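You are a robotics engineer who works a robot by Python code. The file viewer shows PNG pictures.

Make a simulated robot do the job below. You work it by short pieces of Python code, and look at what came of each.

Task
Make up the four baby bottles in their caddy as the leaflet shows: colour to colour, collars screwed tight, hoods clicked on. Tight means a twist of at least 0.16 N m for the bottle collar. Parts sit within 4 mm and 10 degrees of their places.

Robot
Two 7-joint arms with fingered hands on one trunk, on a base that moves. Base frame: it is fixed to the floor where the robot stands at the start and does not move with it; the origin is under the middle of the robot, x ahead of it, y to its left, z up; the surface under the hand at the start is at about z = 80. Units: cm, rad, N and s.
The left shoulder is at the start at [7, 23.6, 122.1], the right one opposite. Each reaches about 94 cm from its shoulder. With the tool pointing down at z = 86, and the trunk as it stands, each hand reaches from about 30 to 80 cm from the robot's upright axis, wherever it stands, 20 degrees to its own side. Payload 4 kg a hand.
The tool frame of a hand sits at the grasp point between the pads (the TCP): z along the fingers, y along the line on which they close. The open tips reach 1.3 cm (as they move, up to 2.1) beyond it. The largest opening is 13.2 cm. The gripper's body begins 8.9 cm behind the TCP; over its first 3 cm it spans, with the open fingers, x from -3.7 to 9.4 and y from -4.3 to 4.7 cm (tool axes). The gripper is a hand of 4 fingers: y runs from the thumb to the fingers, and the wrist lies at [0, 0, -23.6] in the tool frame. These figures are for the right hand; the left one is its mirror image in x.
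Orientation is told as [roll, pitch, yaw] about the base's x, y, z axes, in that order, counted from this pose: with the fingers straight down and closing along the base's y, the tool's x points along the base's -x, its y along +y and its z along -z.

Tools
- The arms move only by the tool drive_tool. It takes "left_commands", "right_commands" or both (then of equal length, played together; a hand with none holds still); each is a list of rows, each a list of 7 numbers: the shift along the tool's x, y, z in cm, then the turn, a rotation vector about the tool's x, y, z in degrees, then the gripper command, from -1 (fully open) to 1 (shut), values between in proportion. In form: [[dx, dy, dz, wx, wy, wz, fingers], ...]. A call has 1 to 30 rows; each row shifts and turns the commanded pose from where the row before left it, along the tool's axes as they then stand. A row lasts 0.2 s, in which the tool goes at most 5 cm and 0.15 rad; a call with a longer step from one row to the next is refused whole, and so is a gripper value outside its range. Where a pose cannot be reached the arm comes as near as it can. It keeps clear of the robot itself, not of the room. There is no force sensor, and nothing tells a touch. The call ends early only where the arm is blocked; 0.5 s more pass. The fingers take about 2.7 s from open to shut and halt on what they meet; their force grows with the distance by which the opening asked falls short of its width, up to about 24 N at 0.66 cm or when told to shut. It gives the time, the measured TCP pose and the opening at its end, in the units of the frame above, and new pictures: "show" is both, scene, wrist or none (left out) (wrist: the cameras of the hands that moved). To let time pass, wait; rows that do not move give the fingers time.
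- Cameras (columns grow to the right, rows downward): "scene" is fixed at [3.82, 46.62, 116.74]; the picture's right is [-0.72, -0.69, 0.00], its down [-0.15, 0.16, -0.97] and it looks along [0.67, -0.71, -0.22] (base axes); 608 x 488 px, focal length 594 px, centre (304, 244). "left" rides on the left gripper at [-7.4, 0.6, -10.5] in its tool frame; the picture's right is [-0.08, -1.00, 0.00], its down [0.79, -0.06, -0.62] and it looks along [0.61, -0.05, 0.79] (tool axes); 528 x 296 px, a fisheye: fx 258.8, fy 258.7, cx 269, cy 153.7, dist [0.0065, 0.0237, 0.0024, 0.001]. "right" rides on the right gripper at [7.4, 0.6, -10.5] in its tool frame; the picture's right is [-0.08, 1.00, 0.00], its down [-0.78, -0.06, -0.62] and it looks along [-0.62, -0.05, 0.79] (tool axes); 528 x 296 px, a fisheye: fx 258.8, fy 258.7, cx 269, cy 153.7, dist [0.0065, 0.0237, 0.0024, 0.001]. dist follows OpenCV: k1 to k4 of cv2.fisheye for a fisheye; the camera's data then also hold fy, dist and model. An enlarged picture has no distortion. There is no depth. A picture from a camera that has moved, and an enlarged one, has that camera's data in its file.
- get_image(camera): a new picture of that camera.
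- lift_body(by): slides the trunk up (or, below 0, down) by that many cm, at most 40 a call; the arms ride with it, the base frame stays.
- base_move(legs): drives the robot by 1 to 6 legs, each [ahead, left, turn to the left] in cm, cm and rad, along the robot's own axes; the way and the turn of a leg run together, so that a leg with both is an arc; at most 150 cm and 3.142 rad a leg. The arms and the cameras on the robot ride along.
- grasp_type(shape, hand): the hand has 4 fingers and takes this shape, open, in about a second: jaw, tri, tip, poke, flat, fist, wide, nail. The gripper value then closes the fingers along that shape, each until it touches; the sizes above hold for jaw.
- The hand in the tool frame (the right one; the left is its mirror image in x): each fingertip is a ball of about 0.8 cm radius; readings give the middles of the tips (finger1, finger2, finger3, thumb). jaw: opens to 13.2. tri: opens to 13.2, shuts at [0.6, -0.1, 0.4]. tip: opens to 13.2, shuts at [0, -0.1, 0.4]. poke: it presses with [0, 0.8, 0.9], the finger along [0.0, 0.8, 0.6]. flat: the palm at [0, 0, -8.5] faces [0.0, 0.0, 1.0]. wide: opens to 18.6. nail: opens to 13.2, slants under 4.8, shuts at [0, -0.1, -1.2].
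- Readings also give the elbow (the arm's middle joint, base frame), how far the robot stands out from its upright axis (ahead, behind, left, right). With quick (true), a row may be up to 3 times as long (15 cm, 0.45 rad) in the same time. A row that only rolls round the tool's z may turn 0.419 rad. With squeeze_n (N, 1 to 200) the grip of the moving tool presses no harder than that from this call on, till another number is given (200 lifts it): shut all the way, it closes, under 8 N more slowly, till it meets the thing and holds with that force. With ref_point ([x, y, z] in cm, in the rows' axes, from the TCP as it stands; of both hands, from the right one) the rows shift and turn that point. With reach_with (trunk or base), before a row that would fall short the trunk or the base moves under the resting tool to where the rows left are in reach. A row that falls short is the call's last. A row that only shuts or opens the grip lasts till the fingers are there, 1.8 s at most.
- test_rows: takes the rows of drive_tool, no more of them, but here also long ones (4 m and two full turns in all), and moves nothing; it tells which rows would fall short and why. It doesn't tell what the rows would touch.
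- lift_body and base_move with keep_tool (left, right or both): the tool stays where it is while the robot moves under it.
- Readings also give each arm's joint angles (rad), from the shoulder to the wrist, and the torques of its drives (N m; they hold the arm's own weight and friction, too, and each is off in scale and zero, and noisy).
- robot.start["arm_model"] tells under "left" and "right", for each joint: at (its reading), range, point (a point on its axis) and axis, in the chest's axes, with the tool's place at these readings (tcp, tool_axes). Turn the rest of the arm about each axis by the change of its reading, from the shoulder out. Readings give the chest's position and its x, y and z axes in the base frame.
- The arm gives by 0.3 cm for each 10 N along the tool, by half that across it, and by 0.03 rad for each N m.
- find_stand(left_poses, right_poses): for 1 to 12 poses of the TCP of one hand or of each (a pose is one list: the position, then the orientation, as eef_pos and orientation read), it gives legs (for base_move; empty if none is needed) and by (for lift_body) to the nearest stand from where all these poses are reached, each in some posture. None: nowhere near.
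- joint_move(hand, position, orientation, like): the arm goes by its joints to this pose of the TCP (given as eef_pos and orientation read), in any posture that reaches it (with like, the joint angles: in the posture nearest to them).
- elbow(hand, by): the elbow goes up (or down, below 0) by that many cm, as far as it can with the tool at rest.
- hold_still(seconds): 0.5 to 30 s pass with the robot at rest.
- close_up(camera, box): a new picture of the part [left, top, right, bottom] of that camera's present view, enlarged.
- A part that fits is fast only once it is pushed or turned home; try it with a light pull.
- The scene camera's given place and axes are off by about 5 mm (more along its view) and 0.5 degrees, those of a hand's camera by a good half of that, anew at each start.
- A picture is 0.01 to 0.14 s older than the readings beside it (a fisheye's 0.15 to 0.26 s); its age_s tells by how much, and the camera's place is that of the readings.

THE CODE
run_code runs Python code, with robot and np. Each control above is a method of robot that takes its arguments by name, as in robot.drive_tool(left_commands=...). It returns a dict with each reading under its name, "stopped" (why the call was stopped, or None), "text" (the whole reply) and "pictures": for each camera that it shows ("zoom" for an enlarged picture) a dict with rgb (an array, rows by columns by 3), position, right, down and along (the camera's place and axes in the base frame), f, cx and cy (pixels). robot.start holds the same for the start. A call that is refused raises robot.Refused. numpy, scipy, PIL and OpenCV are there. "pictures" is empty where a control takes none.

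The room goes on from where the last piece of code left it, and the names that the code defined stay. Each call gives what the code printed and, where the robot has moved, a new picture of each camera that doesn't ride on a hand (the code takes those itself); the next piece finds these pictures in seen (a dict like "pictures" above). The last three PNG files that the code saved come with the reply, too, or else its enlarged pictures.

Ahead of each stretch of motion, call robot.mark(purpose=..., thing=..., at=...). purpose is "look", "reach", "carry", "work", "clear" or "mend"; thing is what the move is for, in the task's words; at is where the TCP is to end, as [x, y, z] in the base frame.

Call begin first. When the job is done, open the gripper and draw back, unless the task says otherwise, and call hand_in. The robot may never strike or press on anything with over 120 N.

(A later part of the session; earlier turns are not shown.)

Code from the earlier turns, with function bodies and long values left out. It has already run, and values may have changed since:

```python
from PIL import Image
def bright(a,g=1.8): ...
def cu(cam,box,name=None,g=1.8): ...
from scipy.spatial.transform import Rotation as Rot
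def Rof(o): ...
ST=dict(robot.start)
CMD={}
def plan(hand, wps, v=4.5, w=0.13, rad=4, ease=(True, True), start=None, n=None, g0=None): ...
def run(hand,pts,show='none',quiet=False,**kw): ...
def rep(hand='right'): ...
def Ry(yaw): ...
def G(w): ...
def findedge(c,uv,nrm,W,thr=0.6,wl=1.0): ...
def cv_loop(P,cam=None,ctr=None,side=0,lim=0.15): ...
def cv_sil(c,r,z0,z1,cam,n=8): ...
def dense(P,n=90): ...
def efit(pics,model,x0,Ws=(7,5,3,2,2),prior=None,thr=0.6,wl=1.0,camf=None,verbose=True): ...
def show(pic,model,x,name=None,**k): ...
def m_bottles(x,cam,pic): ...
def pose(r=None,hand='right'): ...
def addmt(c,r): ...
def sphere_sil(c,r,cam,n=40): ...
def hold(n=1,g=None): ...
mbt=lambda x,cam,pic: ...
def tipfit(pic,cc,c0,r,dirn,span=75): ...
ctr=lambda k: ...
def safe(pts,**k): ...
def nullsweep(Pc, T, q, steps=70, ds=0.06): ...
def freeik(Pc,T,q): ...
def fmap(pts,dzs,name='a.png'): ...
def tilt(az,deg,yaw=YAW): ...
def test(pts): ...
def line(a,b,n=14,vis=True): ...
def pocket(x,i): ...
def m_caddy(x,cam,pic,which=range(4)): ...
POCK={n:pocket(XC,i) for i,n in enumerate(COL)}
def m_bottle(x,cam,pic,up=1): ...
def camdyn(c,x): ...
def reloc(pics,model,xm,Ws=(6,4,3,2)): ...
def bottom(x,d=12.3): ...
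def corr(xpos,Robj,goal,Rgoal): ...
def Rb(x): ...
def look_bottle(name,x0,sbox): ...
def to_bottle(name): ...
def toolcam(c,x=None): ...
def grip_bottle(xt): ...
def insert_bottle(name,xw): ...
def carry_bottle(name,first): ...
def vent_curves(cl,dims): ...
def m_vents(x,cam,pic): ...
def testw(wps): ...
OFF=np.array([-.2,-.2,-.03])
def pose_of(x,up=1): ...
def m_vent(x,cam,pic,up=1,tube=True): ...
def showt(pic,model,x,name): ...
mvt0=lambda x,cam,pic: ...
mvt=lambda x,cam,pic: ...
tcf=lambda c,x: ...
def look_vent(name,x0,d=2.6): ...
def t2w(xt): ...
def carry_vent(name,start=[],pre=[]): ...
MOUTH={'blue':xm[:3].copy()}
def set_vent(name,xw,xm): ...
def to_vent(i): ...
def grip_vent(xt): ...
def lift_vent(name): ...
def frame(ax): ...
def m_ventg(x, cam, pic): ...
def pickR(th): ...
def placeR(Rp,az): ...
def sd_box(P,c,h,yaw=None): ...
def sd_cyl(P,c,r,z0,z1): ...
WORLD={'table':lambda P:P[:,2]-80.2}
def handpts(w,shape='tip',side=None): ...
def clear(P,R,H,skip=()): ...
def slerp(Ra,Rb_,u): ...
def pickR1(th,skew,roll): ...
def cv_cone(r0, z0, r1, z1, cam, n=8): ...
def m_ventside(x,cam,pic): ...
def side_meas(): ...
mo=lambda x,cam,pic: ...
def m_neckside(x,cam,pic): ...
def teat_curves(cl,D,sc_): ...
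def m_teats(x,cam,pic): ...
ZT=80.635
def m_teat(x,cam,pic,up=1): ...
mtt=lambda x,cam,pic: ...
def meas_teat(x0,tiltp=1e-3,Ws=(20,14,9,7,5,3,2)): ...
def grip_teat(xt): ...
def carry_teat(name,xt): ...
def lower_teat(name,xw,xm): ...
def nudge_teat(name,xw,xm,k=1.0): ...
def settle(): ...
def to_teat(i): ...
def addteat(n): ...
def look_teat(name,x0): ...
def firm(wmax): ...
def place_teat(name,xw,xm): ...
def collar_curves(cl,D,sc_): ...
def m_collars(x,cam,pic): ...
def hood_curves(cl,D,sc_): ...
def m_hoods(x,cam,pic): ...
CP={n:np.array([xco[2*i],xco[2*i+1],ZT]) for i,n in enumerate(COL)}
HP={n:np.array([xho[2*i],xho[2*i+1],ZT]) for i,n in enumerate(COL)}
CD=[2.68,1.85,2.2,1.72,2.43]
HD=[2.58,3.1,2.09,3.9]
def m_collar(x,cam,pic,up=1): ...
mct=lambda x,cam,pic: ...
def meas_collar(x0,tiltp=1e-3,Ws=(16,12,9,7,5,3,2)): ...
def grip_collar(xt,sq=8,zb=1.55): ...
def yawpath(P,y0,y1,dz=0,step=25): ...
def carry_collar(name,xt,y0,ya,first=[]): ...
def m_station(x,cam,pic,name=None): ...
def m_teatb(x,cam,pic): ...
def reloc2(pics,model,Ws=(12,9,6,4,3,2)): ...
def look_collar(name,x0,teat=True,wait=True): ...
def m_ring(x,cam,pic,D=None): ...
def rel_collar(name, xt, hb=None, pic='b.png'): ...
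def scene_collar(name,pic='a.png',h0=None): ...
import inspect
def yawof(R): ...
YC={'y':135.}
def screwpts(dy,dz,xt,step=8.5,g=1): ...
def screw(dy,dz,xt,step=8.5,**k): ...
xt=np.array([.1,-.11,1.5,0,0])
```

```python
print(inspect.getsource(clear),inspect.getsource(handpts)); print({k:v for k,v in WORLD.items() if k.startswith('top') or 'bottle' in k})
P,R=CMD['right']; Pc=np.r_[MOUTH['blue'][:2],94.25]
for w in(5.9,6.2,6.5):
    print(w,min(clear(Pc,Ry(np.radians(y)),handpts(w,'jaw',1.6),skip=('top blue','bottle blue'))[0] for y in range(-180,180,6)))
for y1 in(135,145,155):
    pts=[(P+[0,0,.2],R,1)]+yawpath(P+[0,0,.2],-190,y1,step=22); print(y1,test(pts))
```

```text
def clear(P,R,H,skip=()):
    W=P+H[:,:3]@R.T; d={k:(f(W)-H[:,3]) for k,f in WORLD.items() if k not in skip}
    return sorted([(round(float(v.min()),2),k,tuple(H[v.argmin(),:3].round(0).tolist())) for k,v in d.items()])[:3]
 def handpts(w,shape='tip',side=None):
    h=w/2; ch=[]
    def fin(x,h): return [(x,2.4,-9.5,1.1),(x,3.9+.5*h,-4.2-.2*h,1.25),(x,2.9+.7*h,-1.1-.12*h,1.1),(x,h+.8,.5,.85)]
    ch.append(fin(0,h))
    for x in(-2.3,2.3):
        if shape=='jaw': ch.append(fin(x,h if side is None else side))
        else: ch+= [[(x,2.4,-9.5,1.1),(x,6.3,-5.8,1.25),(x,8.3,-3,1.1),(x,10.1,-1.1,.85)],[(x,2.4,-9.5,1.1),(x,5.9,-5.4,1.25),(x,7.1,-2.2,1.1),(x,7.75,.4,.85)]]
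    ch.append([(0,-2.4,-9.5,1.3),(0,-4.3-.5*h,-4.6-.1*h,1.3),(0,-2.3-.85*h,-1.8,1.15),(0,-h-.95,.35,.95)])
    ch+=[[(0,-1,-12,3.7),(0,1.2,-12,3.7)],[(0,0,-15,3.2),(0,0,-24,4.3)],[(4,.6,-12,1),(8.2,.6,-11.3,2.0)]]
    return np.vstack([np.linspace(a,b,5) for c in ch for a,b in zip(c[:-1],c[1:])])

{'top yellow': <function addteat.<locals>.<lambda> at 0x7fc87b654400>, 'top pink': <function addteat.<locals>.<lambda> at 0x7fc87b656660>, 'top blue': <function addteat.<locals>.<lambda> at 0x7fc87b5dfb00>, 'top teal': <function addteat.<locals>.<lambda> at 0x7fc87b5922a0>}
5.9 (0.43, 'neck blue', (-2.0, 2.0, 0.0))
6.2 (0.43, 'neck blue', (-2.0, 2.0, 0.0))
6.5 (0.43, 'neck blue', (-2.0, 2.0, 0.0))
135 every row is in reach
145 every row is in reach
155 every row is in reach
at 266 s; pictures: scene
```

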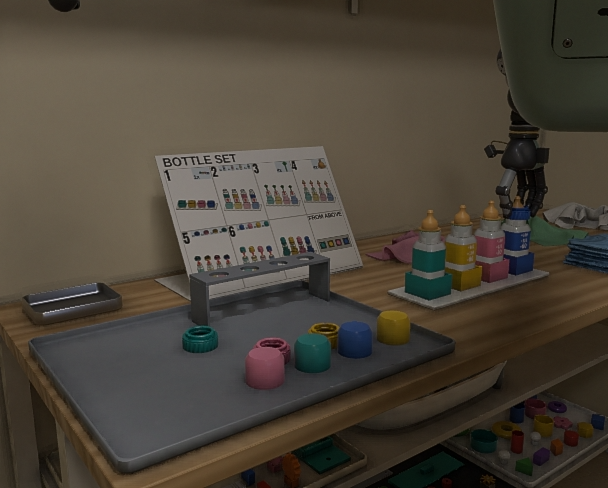

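```python
print(list(WORLD))
for w in(5.9,6.2,6.5):
    print(w,min(clear(Pc,Ry(np.radians(y)),handpts(w,'jaw'),skip=('top blue','bottle blue','neck blue'))[0] for y in range(-180,180,6)))
print(G(6.2),G(6.5))
```

```text
['table', 'pocket teal', 'body teal', 'neck teal', 'pocket yellow', 'body yellow', 'neck yellow', 'top yellow', 'pocket pink', 'body pink', 'neck pink', 'top pink', 'pocket blue', 'body blue', 'neck blue', 'top blue', 'rack', 'tray rim', 'plate', 'top teal', 'tray', 'collar teal', 'hood teal', 'collar yellow', 'hood yellow', 'collar pink', 'hood pink', 'hood blue']
5.9 (0.85, 'top pink', (-2.0, 5.0, -1.0))
6.2 (0.76, 'top pink', (-2.0, 5.0, -1.0))
6.5 (0.67, 'top pink', (-2.0, 5.0, -1.0))
0.06060606060606055 0.015151515151515138
at 266 s; pictures: none, as the robot has not moved
```

```python
def rewind(y1,xt,dz=.2,w=6.2,sq=8,step=22,dz2=0):
    P,R=CMD['right']; o=np.r_[xt[:2],0]; C=P+R@o; g=G(w); P1=P+[0,0,dz]; y0=YC['y']
    pts=[(P1,R,1),(P1,R,g)]
    n=int(np.ceil(abs(y1-y0)/step)); wts=np.array([.4]+[1]*n+[.4]); 
    for u in np.cumsum(wts)/wts.sum(): pts.append((P1,Ry(np.radians(y0+(y1-y0)*u)),g))
    R2=pts[-1][1]; P2=C+[0,0,dz+dz2]-R2@o
    pts+=[(P2,R2,g)]+[(P2,R2,1)]*4
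    r=safe(pts,squeeze_n=sq); YC['y']=y1; print(r['right_fingertips'])
robot.mark(purpose='work',thing='blue collar',at=[58.2,-74.4,94.2])
rewind(145,xt)
h=scene_collar('blue','b.png',h0=-.75)
xq=meas_collar(xt,.05,Ws=(9,7,5,3,2))
```

```text
t 273.3 pos [ 58.01 -74.4   94.31] d [-0.13 -0.    0.09] drot deg [ 0.06  0.38 -0.21] w 4.2 
   q [ 0.15  1.81 -1.26  1.   -0.63  0.73 -2.52] tau [ 2.42 24.01  3.05 -5.73  0.23 -0.35  0.1 ]
[[2.31, 2.33, 0.65], [0.01, 3.13, 0.51], [-2.3, 2.1, 0.55], [0.01, -3.53, 0.35]]
underside -0.74 cmd 0.64 collar dx -0.02 tilt [-0.39 -0.26] | bottle dx -0.01 dz 0.03 yaw -8.2 tilt [-0.41 -0.27]
  fit [ 0.207 -0.18   1.517 -0.003  0.001] n 144 inl 0.74 med 0.61
at 273 s; pictures: scene, b.png, a.png
```

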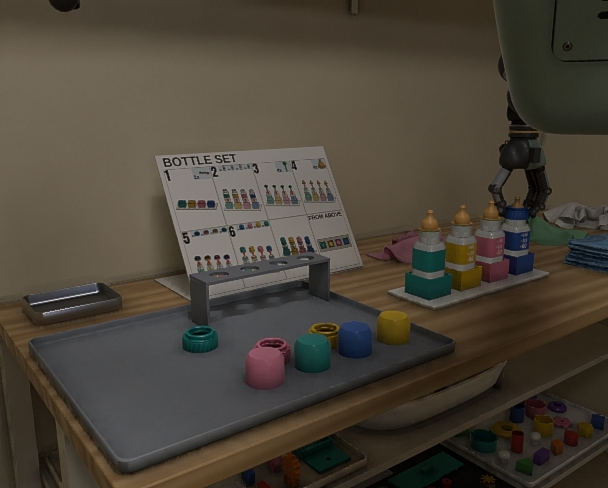

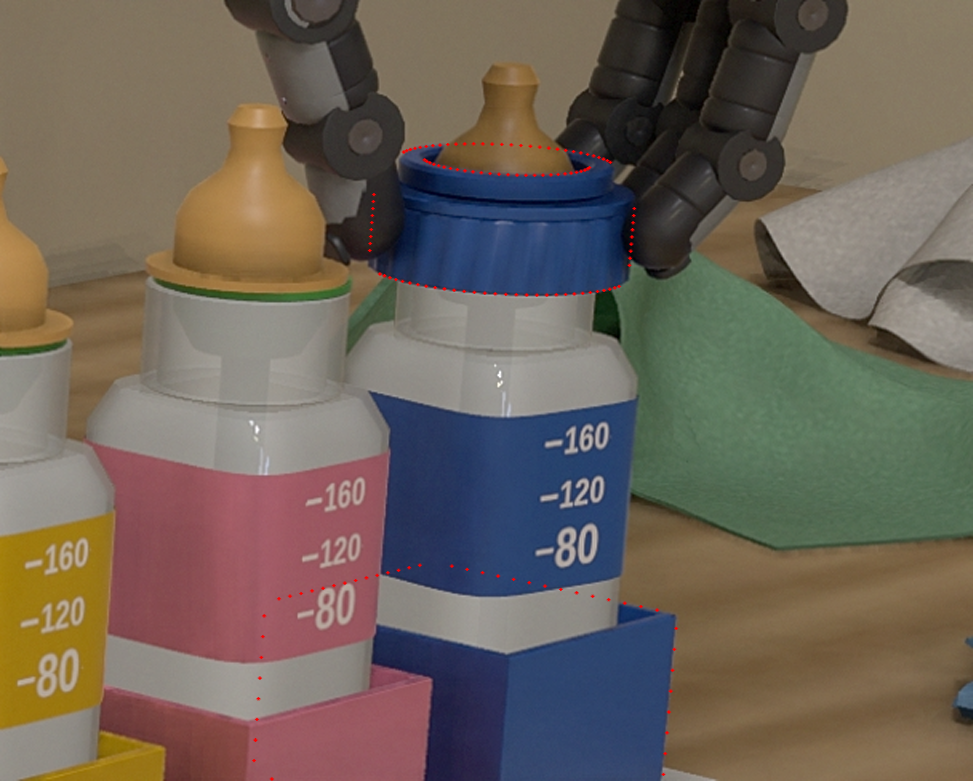

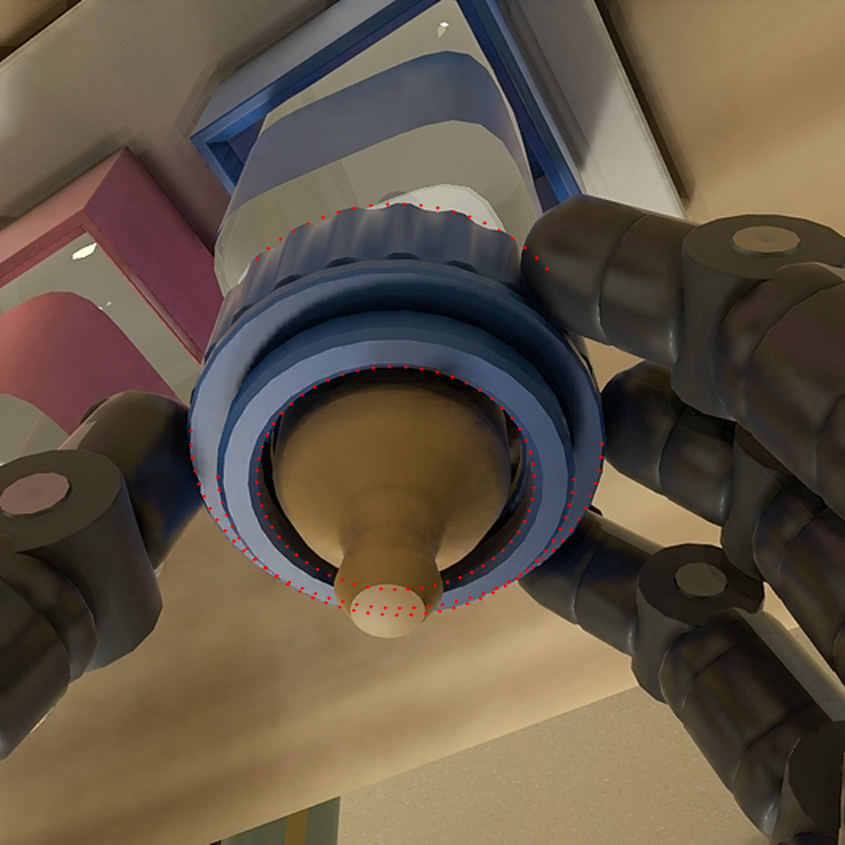

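```python
xt=np.array([.18,-.17,1.5,0,0])
def lag(): return np.degrees(Rot.from_matrix(Rof(ST['right_orientation'])@CMD['right'][1].T).as_rotvec())[2]
def feel(total,stepdeg,xt,thr=.24,pitch=.3,extra=0):
    done=0
    while done<total-1e-6:
        d=min(stepdeg,total-done)
        run('right',screwpts(-d,-pitch*d/360-extra,xt),quiet=True); YC['y']-=d; done+=d; extra=0
        t=ST['right_joint torques'][6]; print('yaw %.0f tau7 %.2f lag %.2f dz %.2f t %.1f'%(YC['y'],t,lag(),ST['right_eef_pos'][2]-CMD['right'][0][2],ST['time']))
        if t>thr: return True
    return False
print(test(screwpts(-330,-.3,xt,step=11.1)))
feel(150,25,xt,extra=.05)
h=scene_collar('blue','b.png',h0=-.85)
xq=meas_collar(xt,.05,Ws=(9,7,5,3,2))
```

```text
every row is in reach
yaw 120 tau7 0.09 lag -0.08 dz 0.14 t 274.4
yaw 95 tau7 0.11 lag -0.18 dz 0.17 t 275.4
yaw 70 tau7 0.06 lag -0.21 dz 0.12 t 276.4
yaw 45 tau7 0.12 lag -0.02 dz 0.15 t 277.3
yaw 20 tau7 0.14 lag -0.12 dz 0.24 t 278.3
yaw -5 tau7 0.12 lag -0.21 dz 0.12 t 279.4
underside -0.84 cmd 0.47 collar dx 0.11 tilt [-0.91  0.32] | bottle dx 0.14 dz 0.05 yaw -7.2 tilt [-0.63  0.48]
  fit [ 0.239 -0.176  1.445  0.036 -0.006] n 122 inl 0.81 med 0.41
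at 279 s; pictures: scene, b.png, a.png
```

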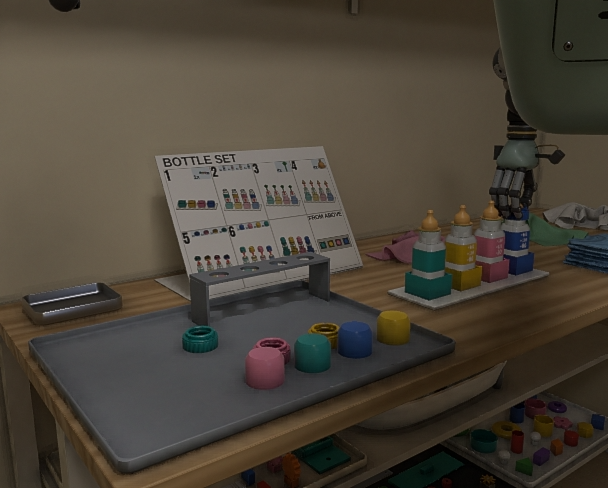

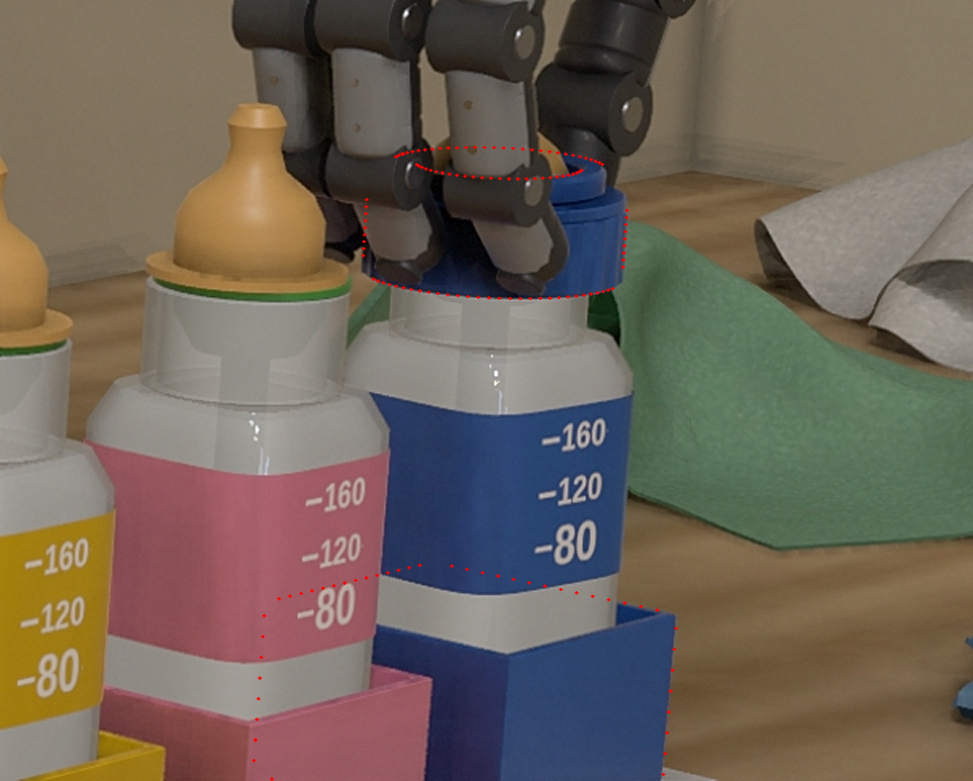

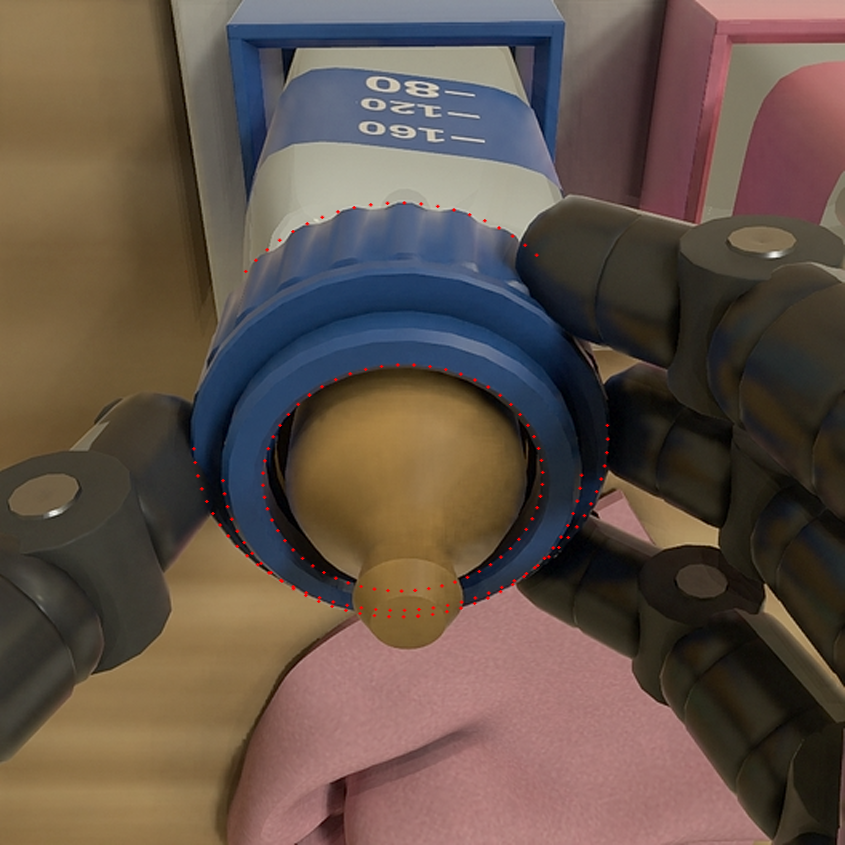

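```python
xt=np.array([.18,-.15,1.5,0,0])
feel(175,25,xt)
h=scene_collar('blue','b.png',h0=-.97)
xq=meas_collar(xt,.05,Ws=(9,7,5,3,2))
```

```text
yaw -30 tau7 0.17 lag 0.09 dz 0.05 t 280.3
yaw -55 tau7 0.13 lag 0.11 dz 0.07 t 281.2
yaw -80 tau7 0.10 lag -0.04 dz 0.16 t 282.1
yaw -105 tau7 0.11 lag -0.20 dz 0.16 t 283.1
yaw -130 tau7 0.10 lag -0.23 dz 0.08 t 284.2
yaw -155 tau7 0.09 lag 0.01 dz 0.13 t 285.1
yaw -180 tau7 0.11 lag -0.03 dz 0.09 t 286.0
underside -1.00 cmd 0.32 collar dx -0.01 tilt [-0.52 -0.53] | bottle dx -0.01 dz 0.04 yaw -8.4 tilt [-0.33 -0.18]
  fit [ 0.171 -0.138  1.424  0.001 -0.024] n 127 inl 0.62 med 0.71
at 286 s; pictures: scene, b.png, a.png
```

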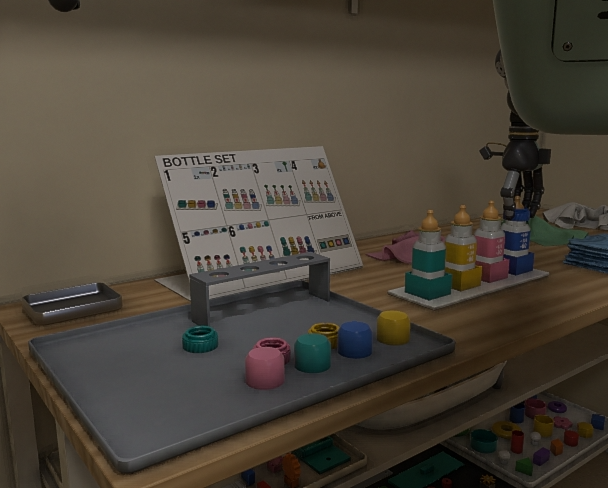

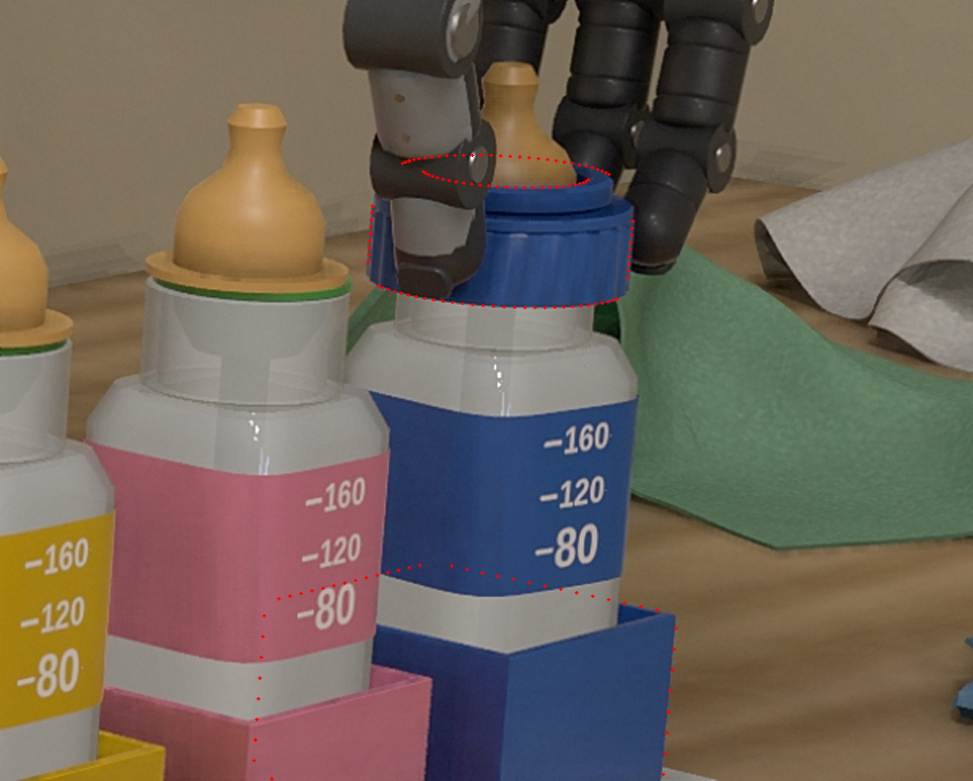

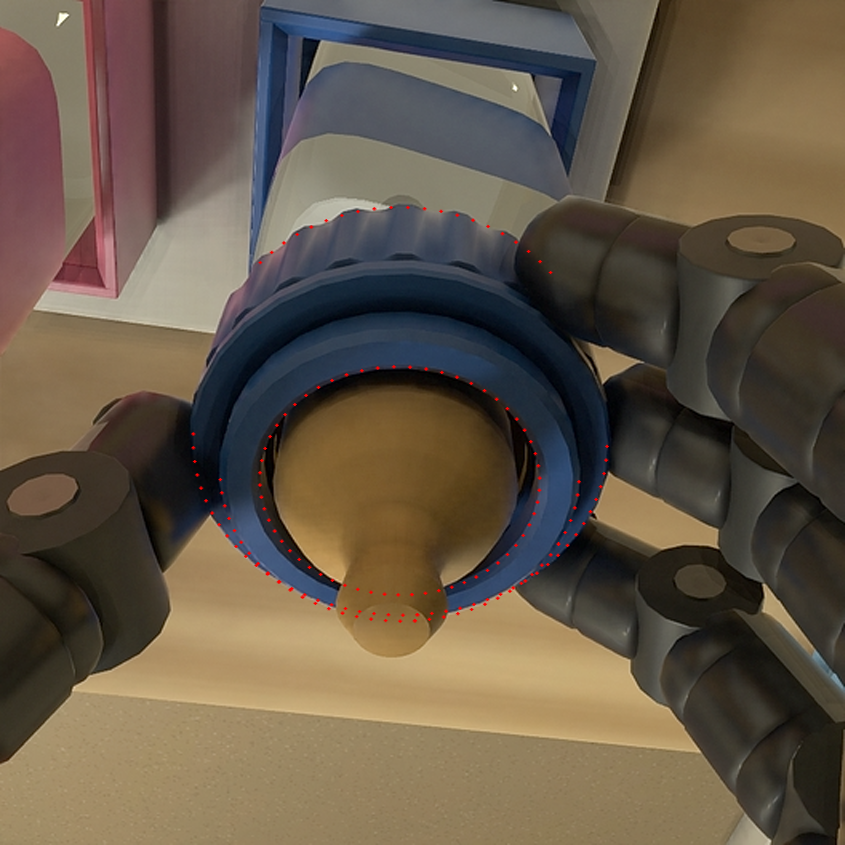

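```python
print(ST['right_joint angles'])
rewind(90,xt,dz=.1)
xq=meas_collar(xt,.05,Ws=(9,7,5,3,2)); xt=np.r_[(xq[:2]+xt[:2])/2,1.5,0,0]
a0=cu('right',[170,40,370,230])
feel(120,17,xt,extra=.05)
h=scene_collar('blue','b.png',h0=-1.08)
xq=meas_collar(xt,.05,Ws=(9,7,5,3,2))
```

```text
[1.152, 1.688, -1.775, 0.747, -1.159, 0.476, 2.679]
t 292.7 pos [ 58.12 -74.28  94.12] d [-0.12 -0.12  0.12] drot deg [0.57 0.   0.13] w 4.19 
   q [ 0.21  1.79 -1.29  0.99 -0.66  0.72 -1.59] tau [ 2.63 23.89  3.01 -6.06  0.23 -0.31  0.07]
[[2.31, 2.46, 0.54], [-0.08, 3.26, 0.45], [-2.29, 1.87, 0.61], [-0.02, -3.49, 0.36]]
  fit [ 0.254 -0.124  1.5   -0.002 -0.017] n 127 inl 0.74 med 0.51
yaw 73 tau7 0.12 lag 0.05 dz 0.03 t 293.6
yaw 56 tau7 0.10 lag 0.04 dz 0.03 t 294.3
yaw 39 tau7 0.14 lag 0.19 dz 0.00 t 295.0
yaw 22 tau7 0.32 lag 0.23 dz -0.02 t 295.9
underside -1.23 cmd 0.32 collar dx -0.18 tilt [3.07 1.71] | bottle dx -0.00 dz 0.03 yaw -8.5 tilt [-0.39 -0.23]
  fit [ 0.27  -0.116  1.447  0.006 -0.033] n 129 inl 0.73 med 0.61
at 296 s; pictures: scene, b.png, a.png
```

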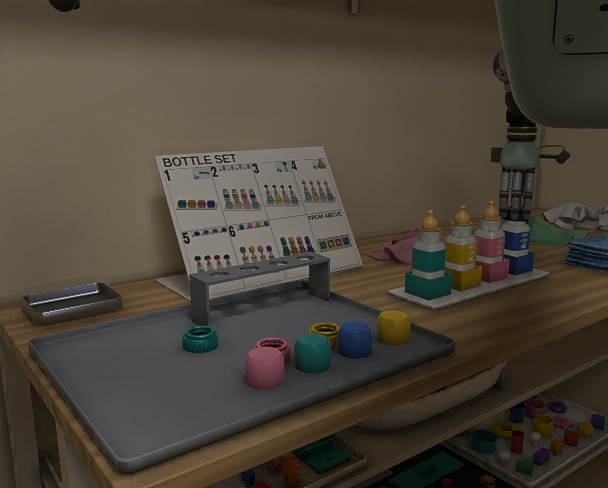

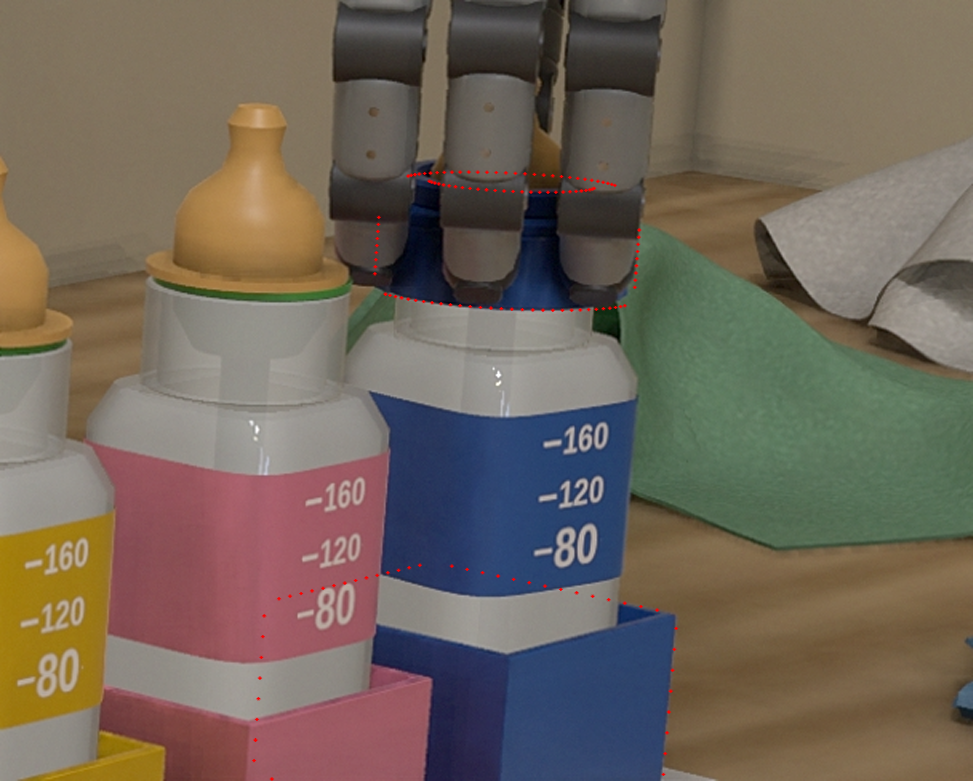

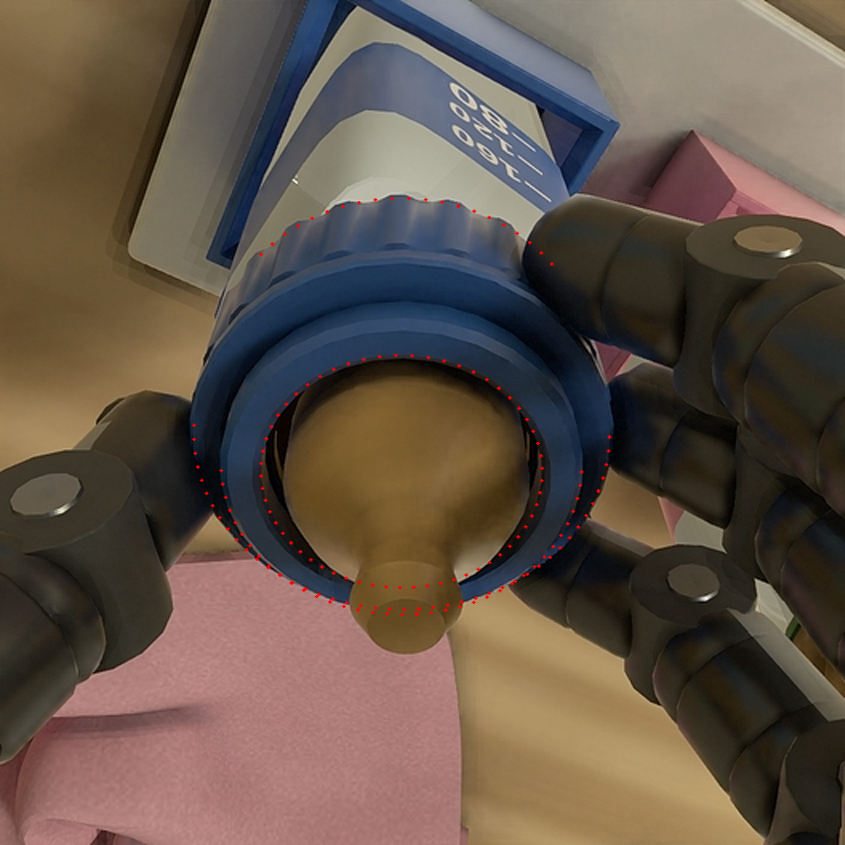

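```python
def taus(n=4):
    o=[]
    for i in range(n):
        r=robot.get_image(camera='right'); 
        if 'right_joint torques' in r: o.append(r['right_joint torques'][6])
    return o
print(taus(6))
a1=cu('right',[170,40,370,230])
def ribs(a,x):
    # brightness round the collar's wall, by angle in the tool frame
    cam=tcf(a) if False else None
    return None
im=np.vstack([bright(a0['rgb'],1.8)[90:240],bright(a1['rgb'],1.8)[90:240]]); Image.fromarray(im).resize((im.shape[1]*2,im.shape[0]*2),Image.LANCZOS).save('a.png')
```

```text
[]
at 296 s; pictures: a.png
```

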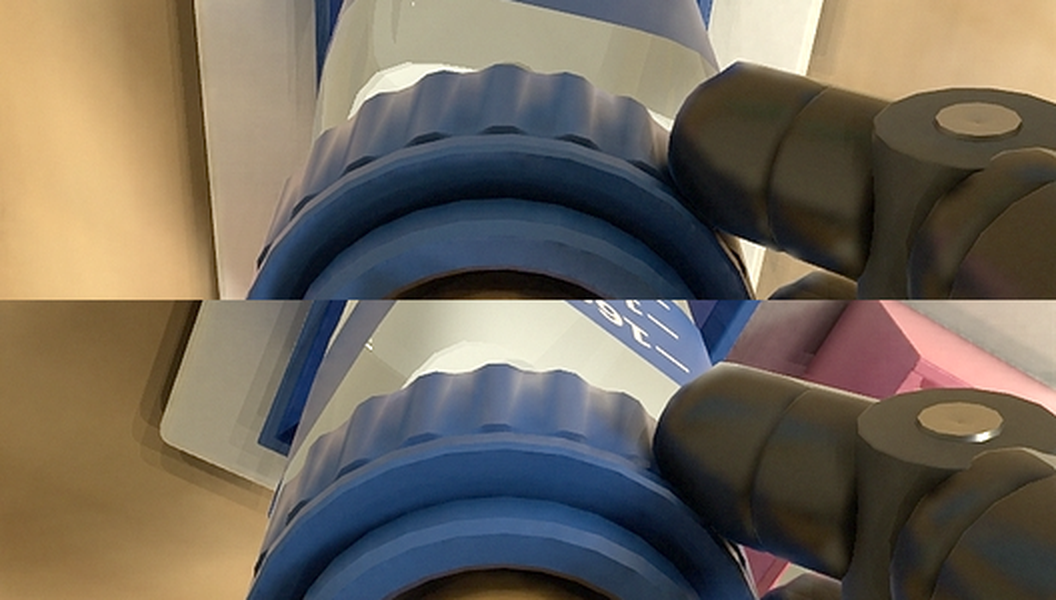

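```python
run('right',screwpts(-4,0,xt,step=2),quiet=True); YC['y']-=4; print(ST['right_joint torques'][6],lag())
settle(); print(ST['right_joint torques'][6],lag(),ST['right_fingertips'])
a2=cu('right',[170,40,370,230])
im=np.vstack([bright(a['rgb'],1.8)[90:240] for a in(a0,a1,a2)]); Image.fromarray(im).resize((im.shape[1]*2,im.shape[0]*2),Image.LANCZOS).save('a.png')
h=scene_collar('blue','b.png',h0=-1.08)
```

```text
0.34 0.4496968237446889
0.34 0.4496968237446889 [[2.27, 2.27, 0.45], [-0.06, 3.22, 0.57], [-2.35, 1.93, 0.47], [0.03, -3.4, 0.43]]
underside -1.24 cmd 0.32 collar dx -0.03 tilt [2.98 1.67] | bottle dx 0.00 dz 0.04 yaw -9.0 tilt [-0.45 -0.18]
at 297 s; pictures: scene, a.png, b.png
```

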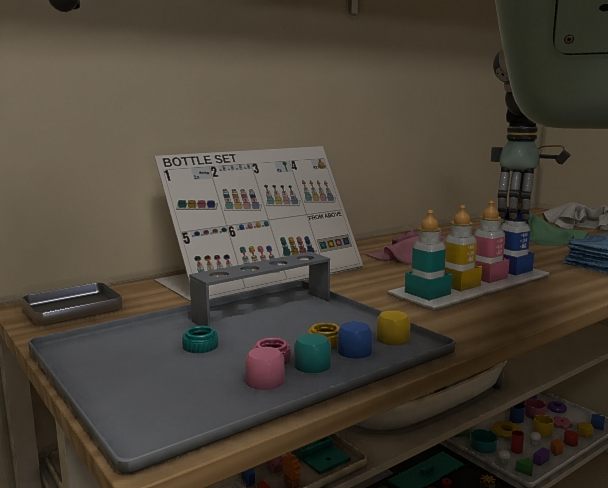

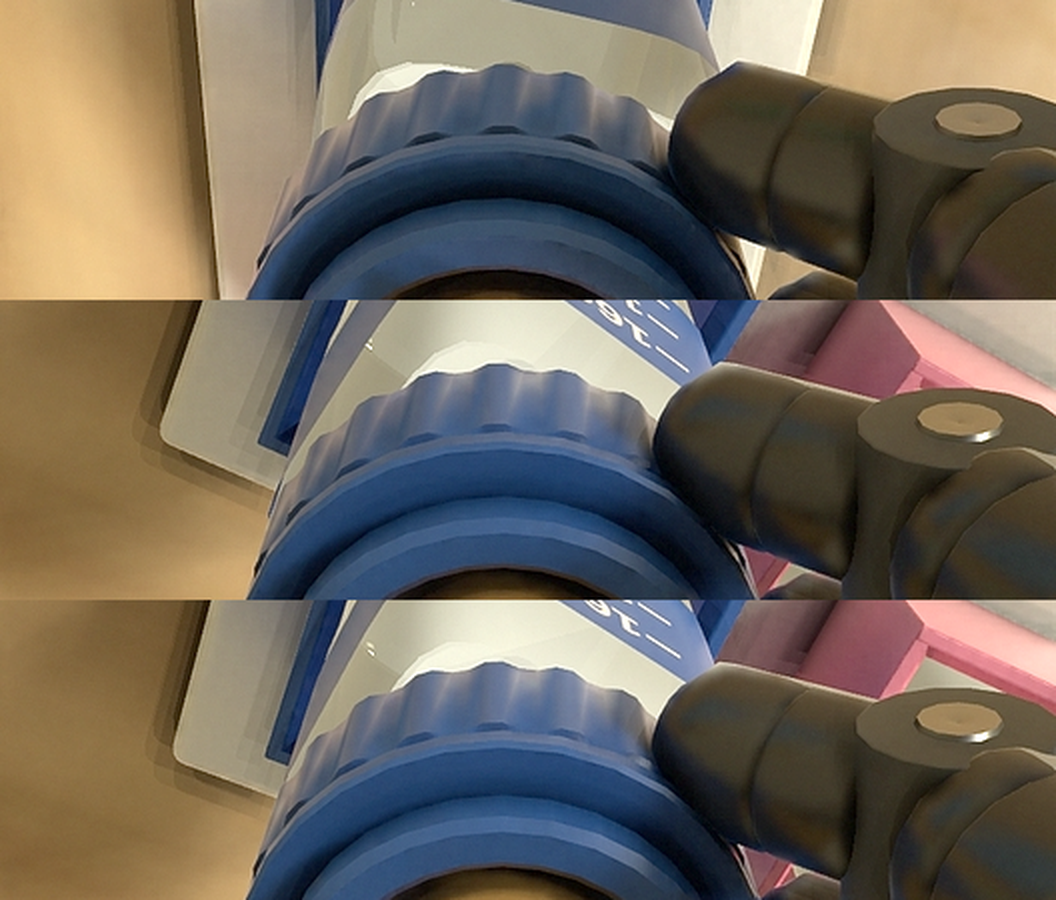

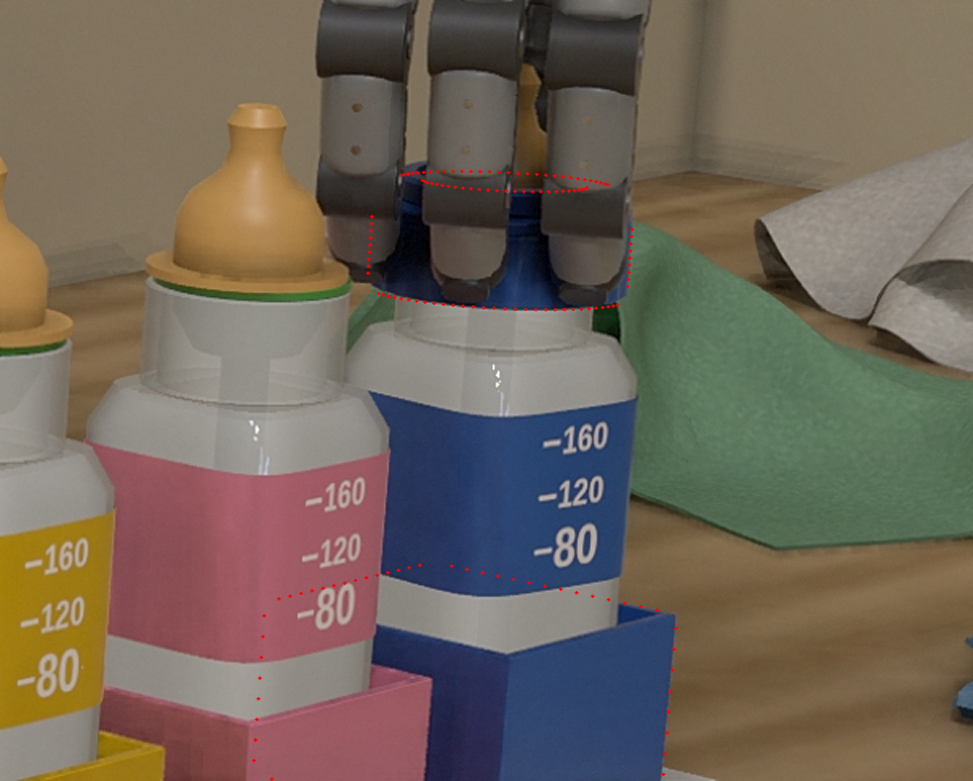

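```python
run('right',screwpts(-7,0,xt,step=3.5),quiet=True); YC['y']-=7; print(ST['right_joint torques'][6],lag())
a3=cu('right',[170,40,370,230])
im=np.vstack([bright(a['rgb'],1.8)[90:240] for a in(a0,a2,a3)]); Image.fromarray(im).resize((im.shape[1]*2,im.shape[0]*2),Image.LANCZOS).save('a.png')
h=scene_collar('blue','b.png',h0=-1.08); rep()
```

```text
0.38 0.6303244145631511
underside -1.16 cmd 0.32 collar dx -0.03 tilt [1.26 0.12] | bottle dx -0.01 dz 0.03 yaw -9.0 tilt [-0.42 -0.25]
t 297.9 pos [ 58.38 -74.29  94.03] d [-0.19 -0.09  0.14] drot deg [0.22 0.34 0.63] w 4.13 
   q [ 0.52  1.72 -1.39  0.88 -0.92  0.62 -0.44] tau [ 3.09 20.31  4.63 -4.64  0.51 -0.13  0.38]
at 298 s; pictures: scene, a.png, b.png
```

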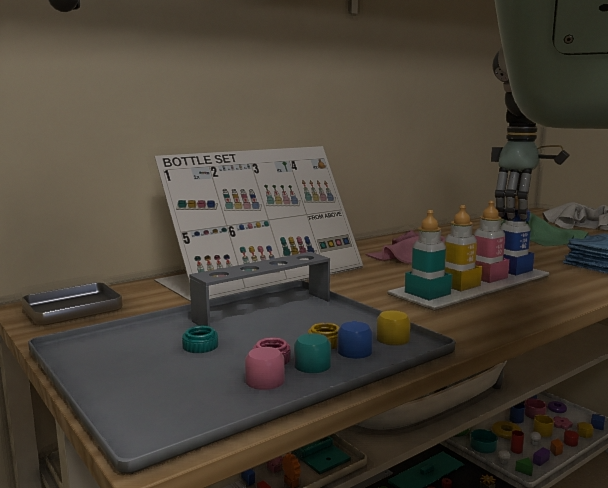

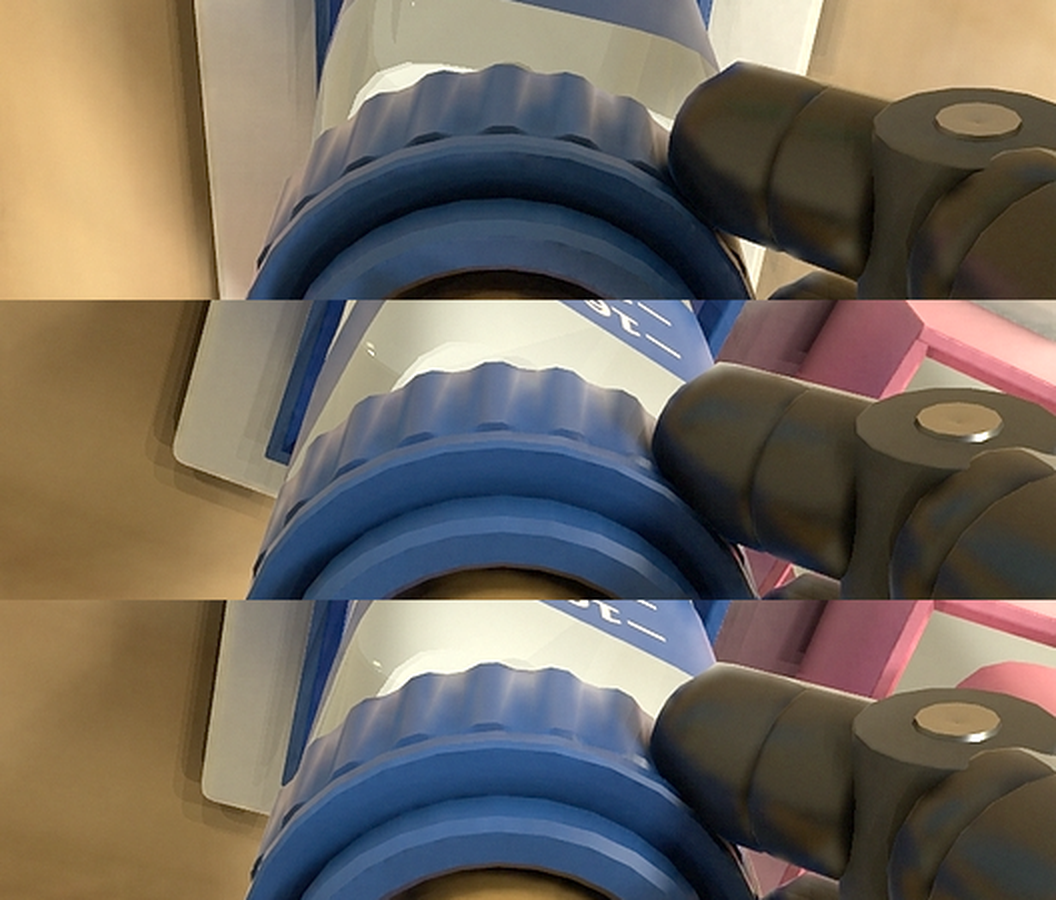

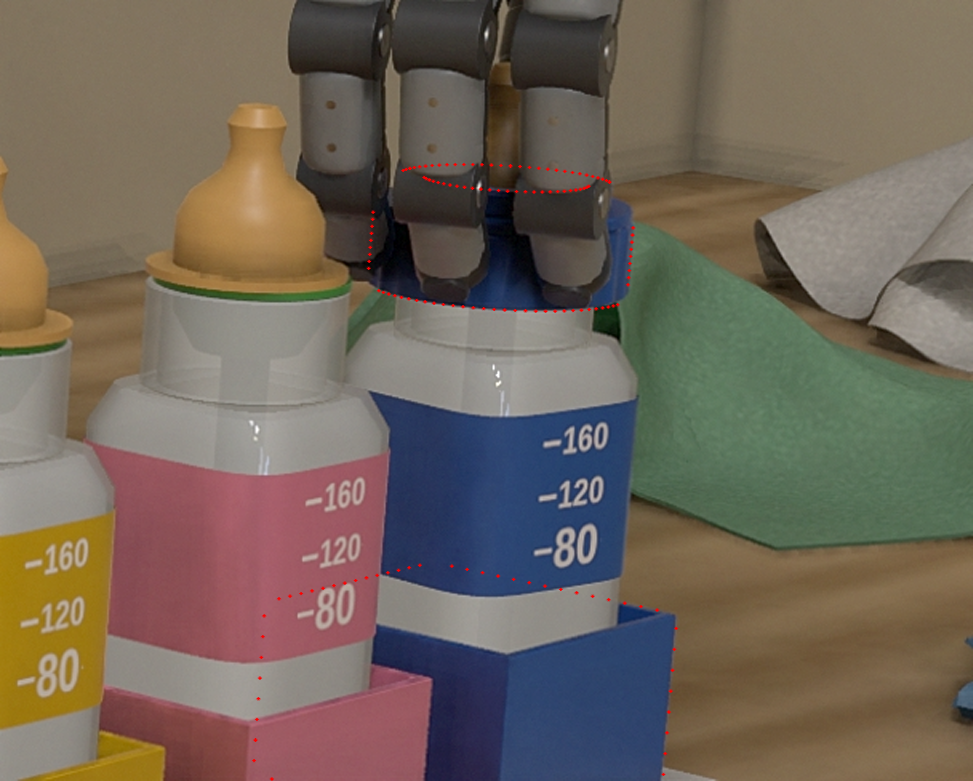

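```python
print(CP,HP,HD,CD)
def pickscan(c,z,skip,ws=(6.0,),yaws=range(-130,151,5),side=2.1):
    for y in yaws:
        o=[]
        for w in ws:
            R=Ry(np.radians(y)); P=np.r_[c[:2],z]
            cc=min([clear(P+[0,0,dz],R,handpts(w,'jaw'),skip)[0] for dz in(0,1,2,3)]+[clear(P,R,handpts(5.3,'jaw',s-.8),skip)[0] for s in(side,2.7,3.3)])
            o.append(cc)
        if o[0][0]>-.3: print(y,o)
pickscan(CP['pink'],ZT+1.55,('tray','table','collar pink'),ws=(6.0,6.4))
```

```text
{'teal': array([74.43, -2.99, 80.64]), 'yellow': array([ 61.52, -17.13,  80.64]), 'pink': array([63.  , -7.24, 80.64]), 'blue': array([67.52,  7.42, 80.64])} {'teal': array([57.42, -9.85, 80.64]), 'yellow': array([ 55.02, -25.7 ,  80.64]), 'pink': array([58.7 , -1.96, 80.64]), 'blue': array([ 56.14, -17.74,  80.64])} [2.58, 3.1, 2.09, 3.9] [2.68, 1.85, 2.2, 1.72, 2.43]
-110 [(-0.09, 'hood pink', (0.0, -5.0, -2.0)), (-0.14, 'hood pink', (0.0, -5.0, -2.0))]
-105 [(0.23, 'hood teal', (0.0, -5.0, -2.0)), (0.24, 'hood teal', (0.0, -5.0, -2.0))]
-100 [(-0.19, 'hood teal', (0.0, -5.0, -2.0)), (-0.19, 'hood teal', (0.0, -5.0, -2.0))]
-30 [(-0.2, 'hood teal', (0.0, -5.0, -2.0)), (-0.2, 'hood teal', (0.0, -5.0, -2.0))]
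-25 [(0.23, 'hood teal', (0.0, -5.0, -2.0)), (0.23, 'hood teal', (0.0, -5.0, -2.0))]
-20 [(-0.11, 'hood pink', (2.0, 4.0, -1.0)), (-0.11, 'hood pink', (2.0, 4.0, -1.0))]
at 298 s; pictures: none, as the robot has not moved
```

```python
for dx in(-.2,0,.2):
  for y in(-26,-24,-22):
    R=Ry(np.radians(y)); P=np.r_[CP['pink'][:2],ZT+1.55]+R[:,0]*dx; sk=('tray','table','collar pink')
    print(dx,y,min([clear(P+[0,0,dz],R,handpts(6.2,'jaw'),sk)[0] for dz in(0,1,2,3)]+[clear(P,R,handpts(5.3,'jaw',s-.8),sk)[0] for s in(2.1,2.7,3.3)]))
def addcollar(n): WORLD['coll '+n]=lambda P,c=MOUTH[n]:np.minimum(sd_cyl(P,c,2.68,92.45,94.35),sd_cyl(P,c,2.2,92.45,94.9))
addcollar('blue')
def backpts(P,y0,tg,y1,g0,g1,via,ztop=100.0,v=4.0):
    f=lambda u:np.radians(y0+(y1-y0)*u)
    wps=[(np.r_[P[:2],ztop],Ry(f(0)),g0)]+[(p,tilt(np.radians(70),t,f(u)),g1) for p,t,u in via]+[(tg+[0,0,3],Ry(f(1)),g1),(tg,Ry(f(1)),g1)]
    return plan('right',wps,v=v,w=.135,rad=3,start=(P,Ry(f(0))))
P,R=CMD['right']; tg=CP['pink']+OFF+[0,0,5.7]; g=G(6.2)
for via in([([62,-44,100.3],0,.5)],[([62,-44,100.3],8,.5),([63,-26,95],7,.8)],[([65,-44,100.],9,.5),([65,-26,94],7,.8)],[([68.8,-44,99.5],9,.5),([68,-26,94],7,.8)]):
    pts=backpts(P,19,tg,-24,g,g,via); print(len(pts),test(pts),min(clear(p_,R_,handpts(6.2,'jaw'),('tray','table'))[0] for p_,R_,_ in pts[3:]))
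```

```text
-0.2 -26 (0.34, 'hood teal', (0.0, -5.0, -2.0))
-0.2 -24 (0.37, 'hood pink', (2.0, 4.0, -1.0))
-0.2 -22 (0.23, 'hood pink', (2.0, 4.0, -1.0))
0 -26 (0.15, 'hood teal', (0.0, -5.0, -2.0))
0 -24 (0.17, 'hood pink', (2.0, 4.0, -1.0))
0 -22 (0.03, 'hood pink', (2.0, 4.0, -1.0))
0.2 -26 (-0.05, 'hood teal', (0.0, -5.0, -2.0))
0.2 -24 (-0.02, 'hood pink', (2.0, 4.0, -1.0))
0.2 -22 (-0.17, 'hood pink', (2.0, 4.0, -1.0))
23 every row is in reach (1.13, 'hood pink', (2.0, 4.0, 0.0))
23 every row is in reach (0.86, 'top teal', (0.0, -4.0, 0.0))
23 every row is in reach (1.13, 'hood pink', (2.0, 4.0, 0.0))
23 every row is in reach (1.13, 'hood pink', (2.0, 4.0, 0.0))
at 298 s; pictures: scene
```

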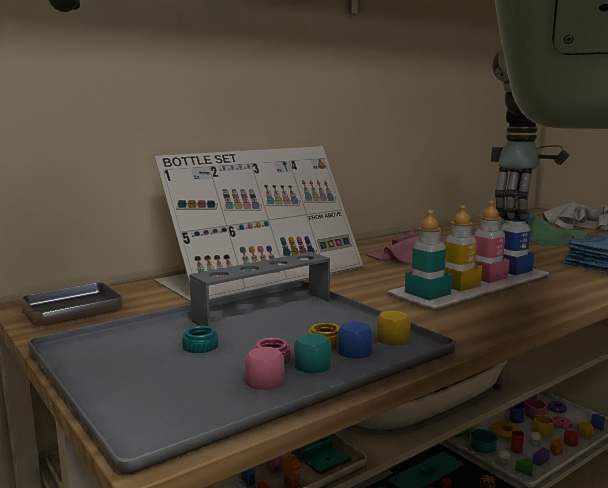

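```python
run('right',screwpts(9,.2,xt,step=3),quiet=True); YC['y']+=9; settle(); rep()
a4=cu('right',[170,40,370,230])
im=np.vstack([bright(a['rgb'],1.8)[90:240] for a in(a0,a3,a4)]); Image.fromarray(im).resize((im.shape[1]*2,im.shape[0]*2),Image.LANCZOS).save('a.png')
h=scene_collar('blue','b.png',h0=-1.08)
```

```text
t 299.3 pos [ 58.37 -74.36  93.97] d [-0.17 -0.18 -0.12] drot deg [0.47 0.05 0.11] w 4.12 
   q [ 0.49  1.74 -1.38  0.9  -0.89  0.64 -0.56] tau [ 2.65 21.91  3.49 -5.36  0.12 -0.27  0.11]
underside -1.13 cmd 0.52 collar dx -0.01 tilt [3.54 1.26] | bottle dx 0.01 dz 0.15 yaw -2.8 tilt [-0.04 -0.57]
at 299 s; pictures: scene, a.png, b.png
```

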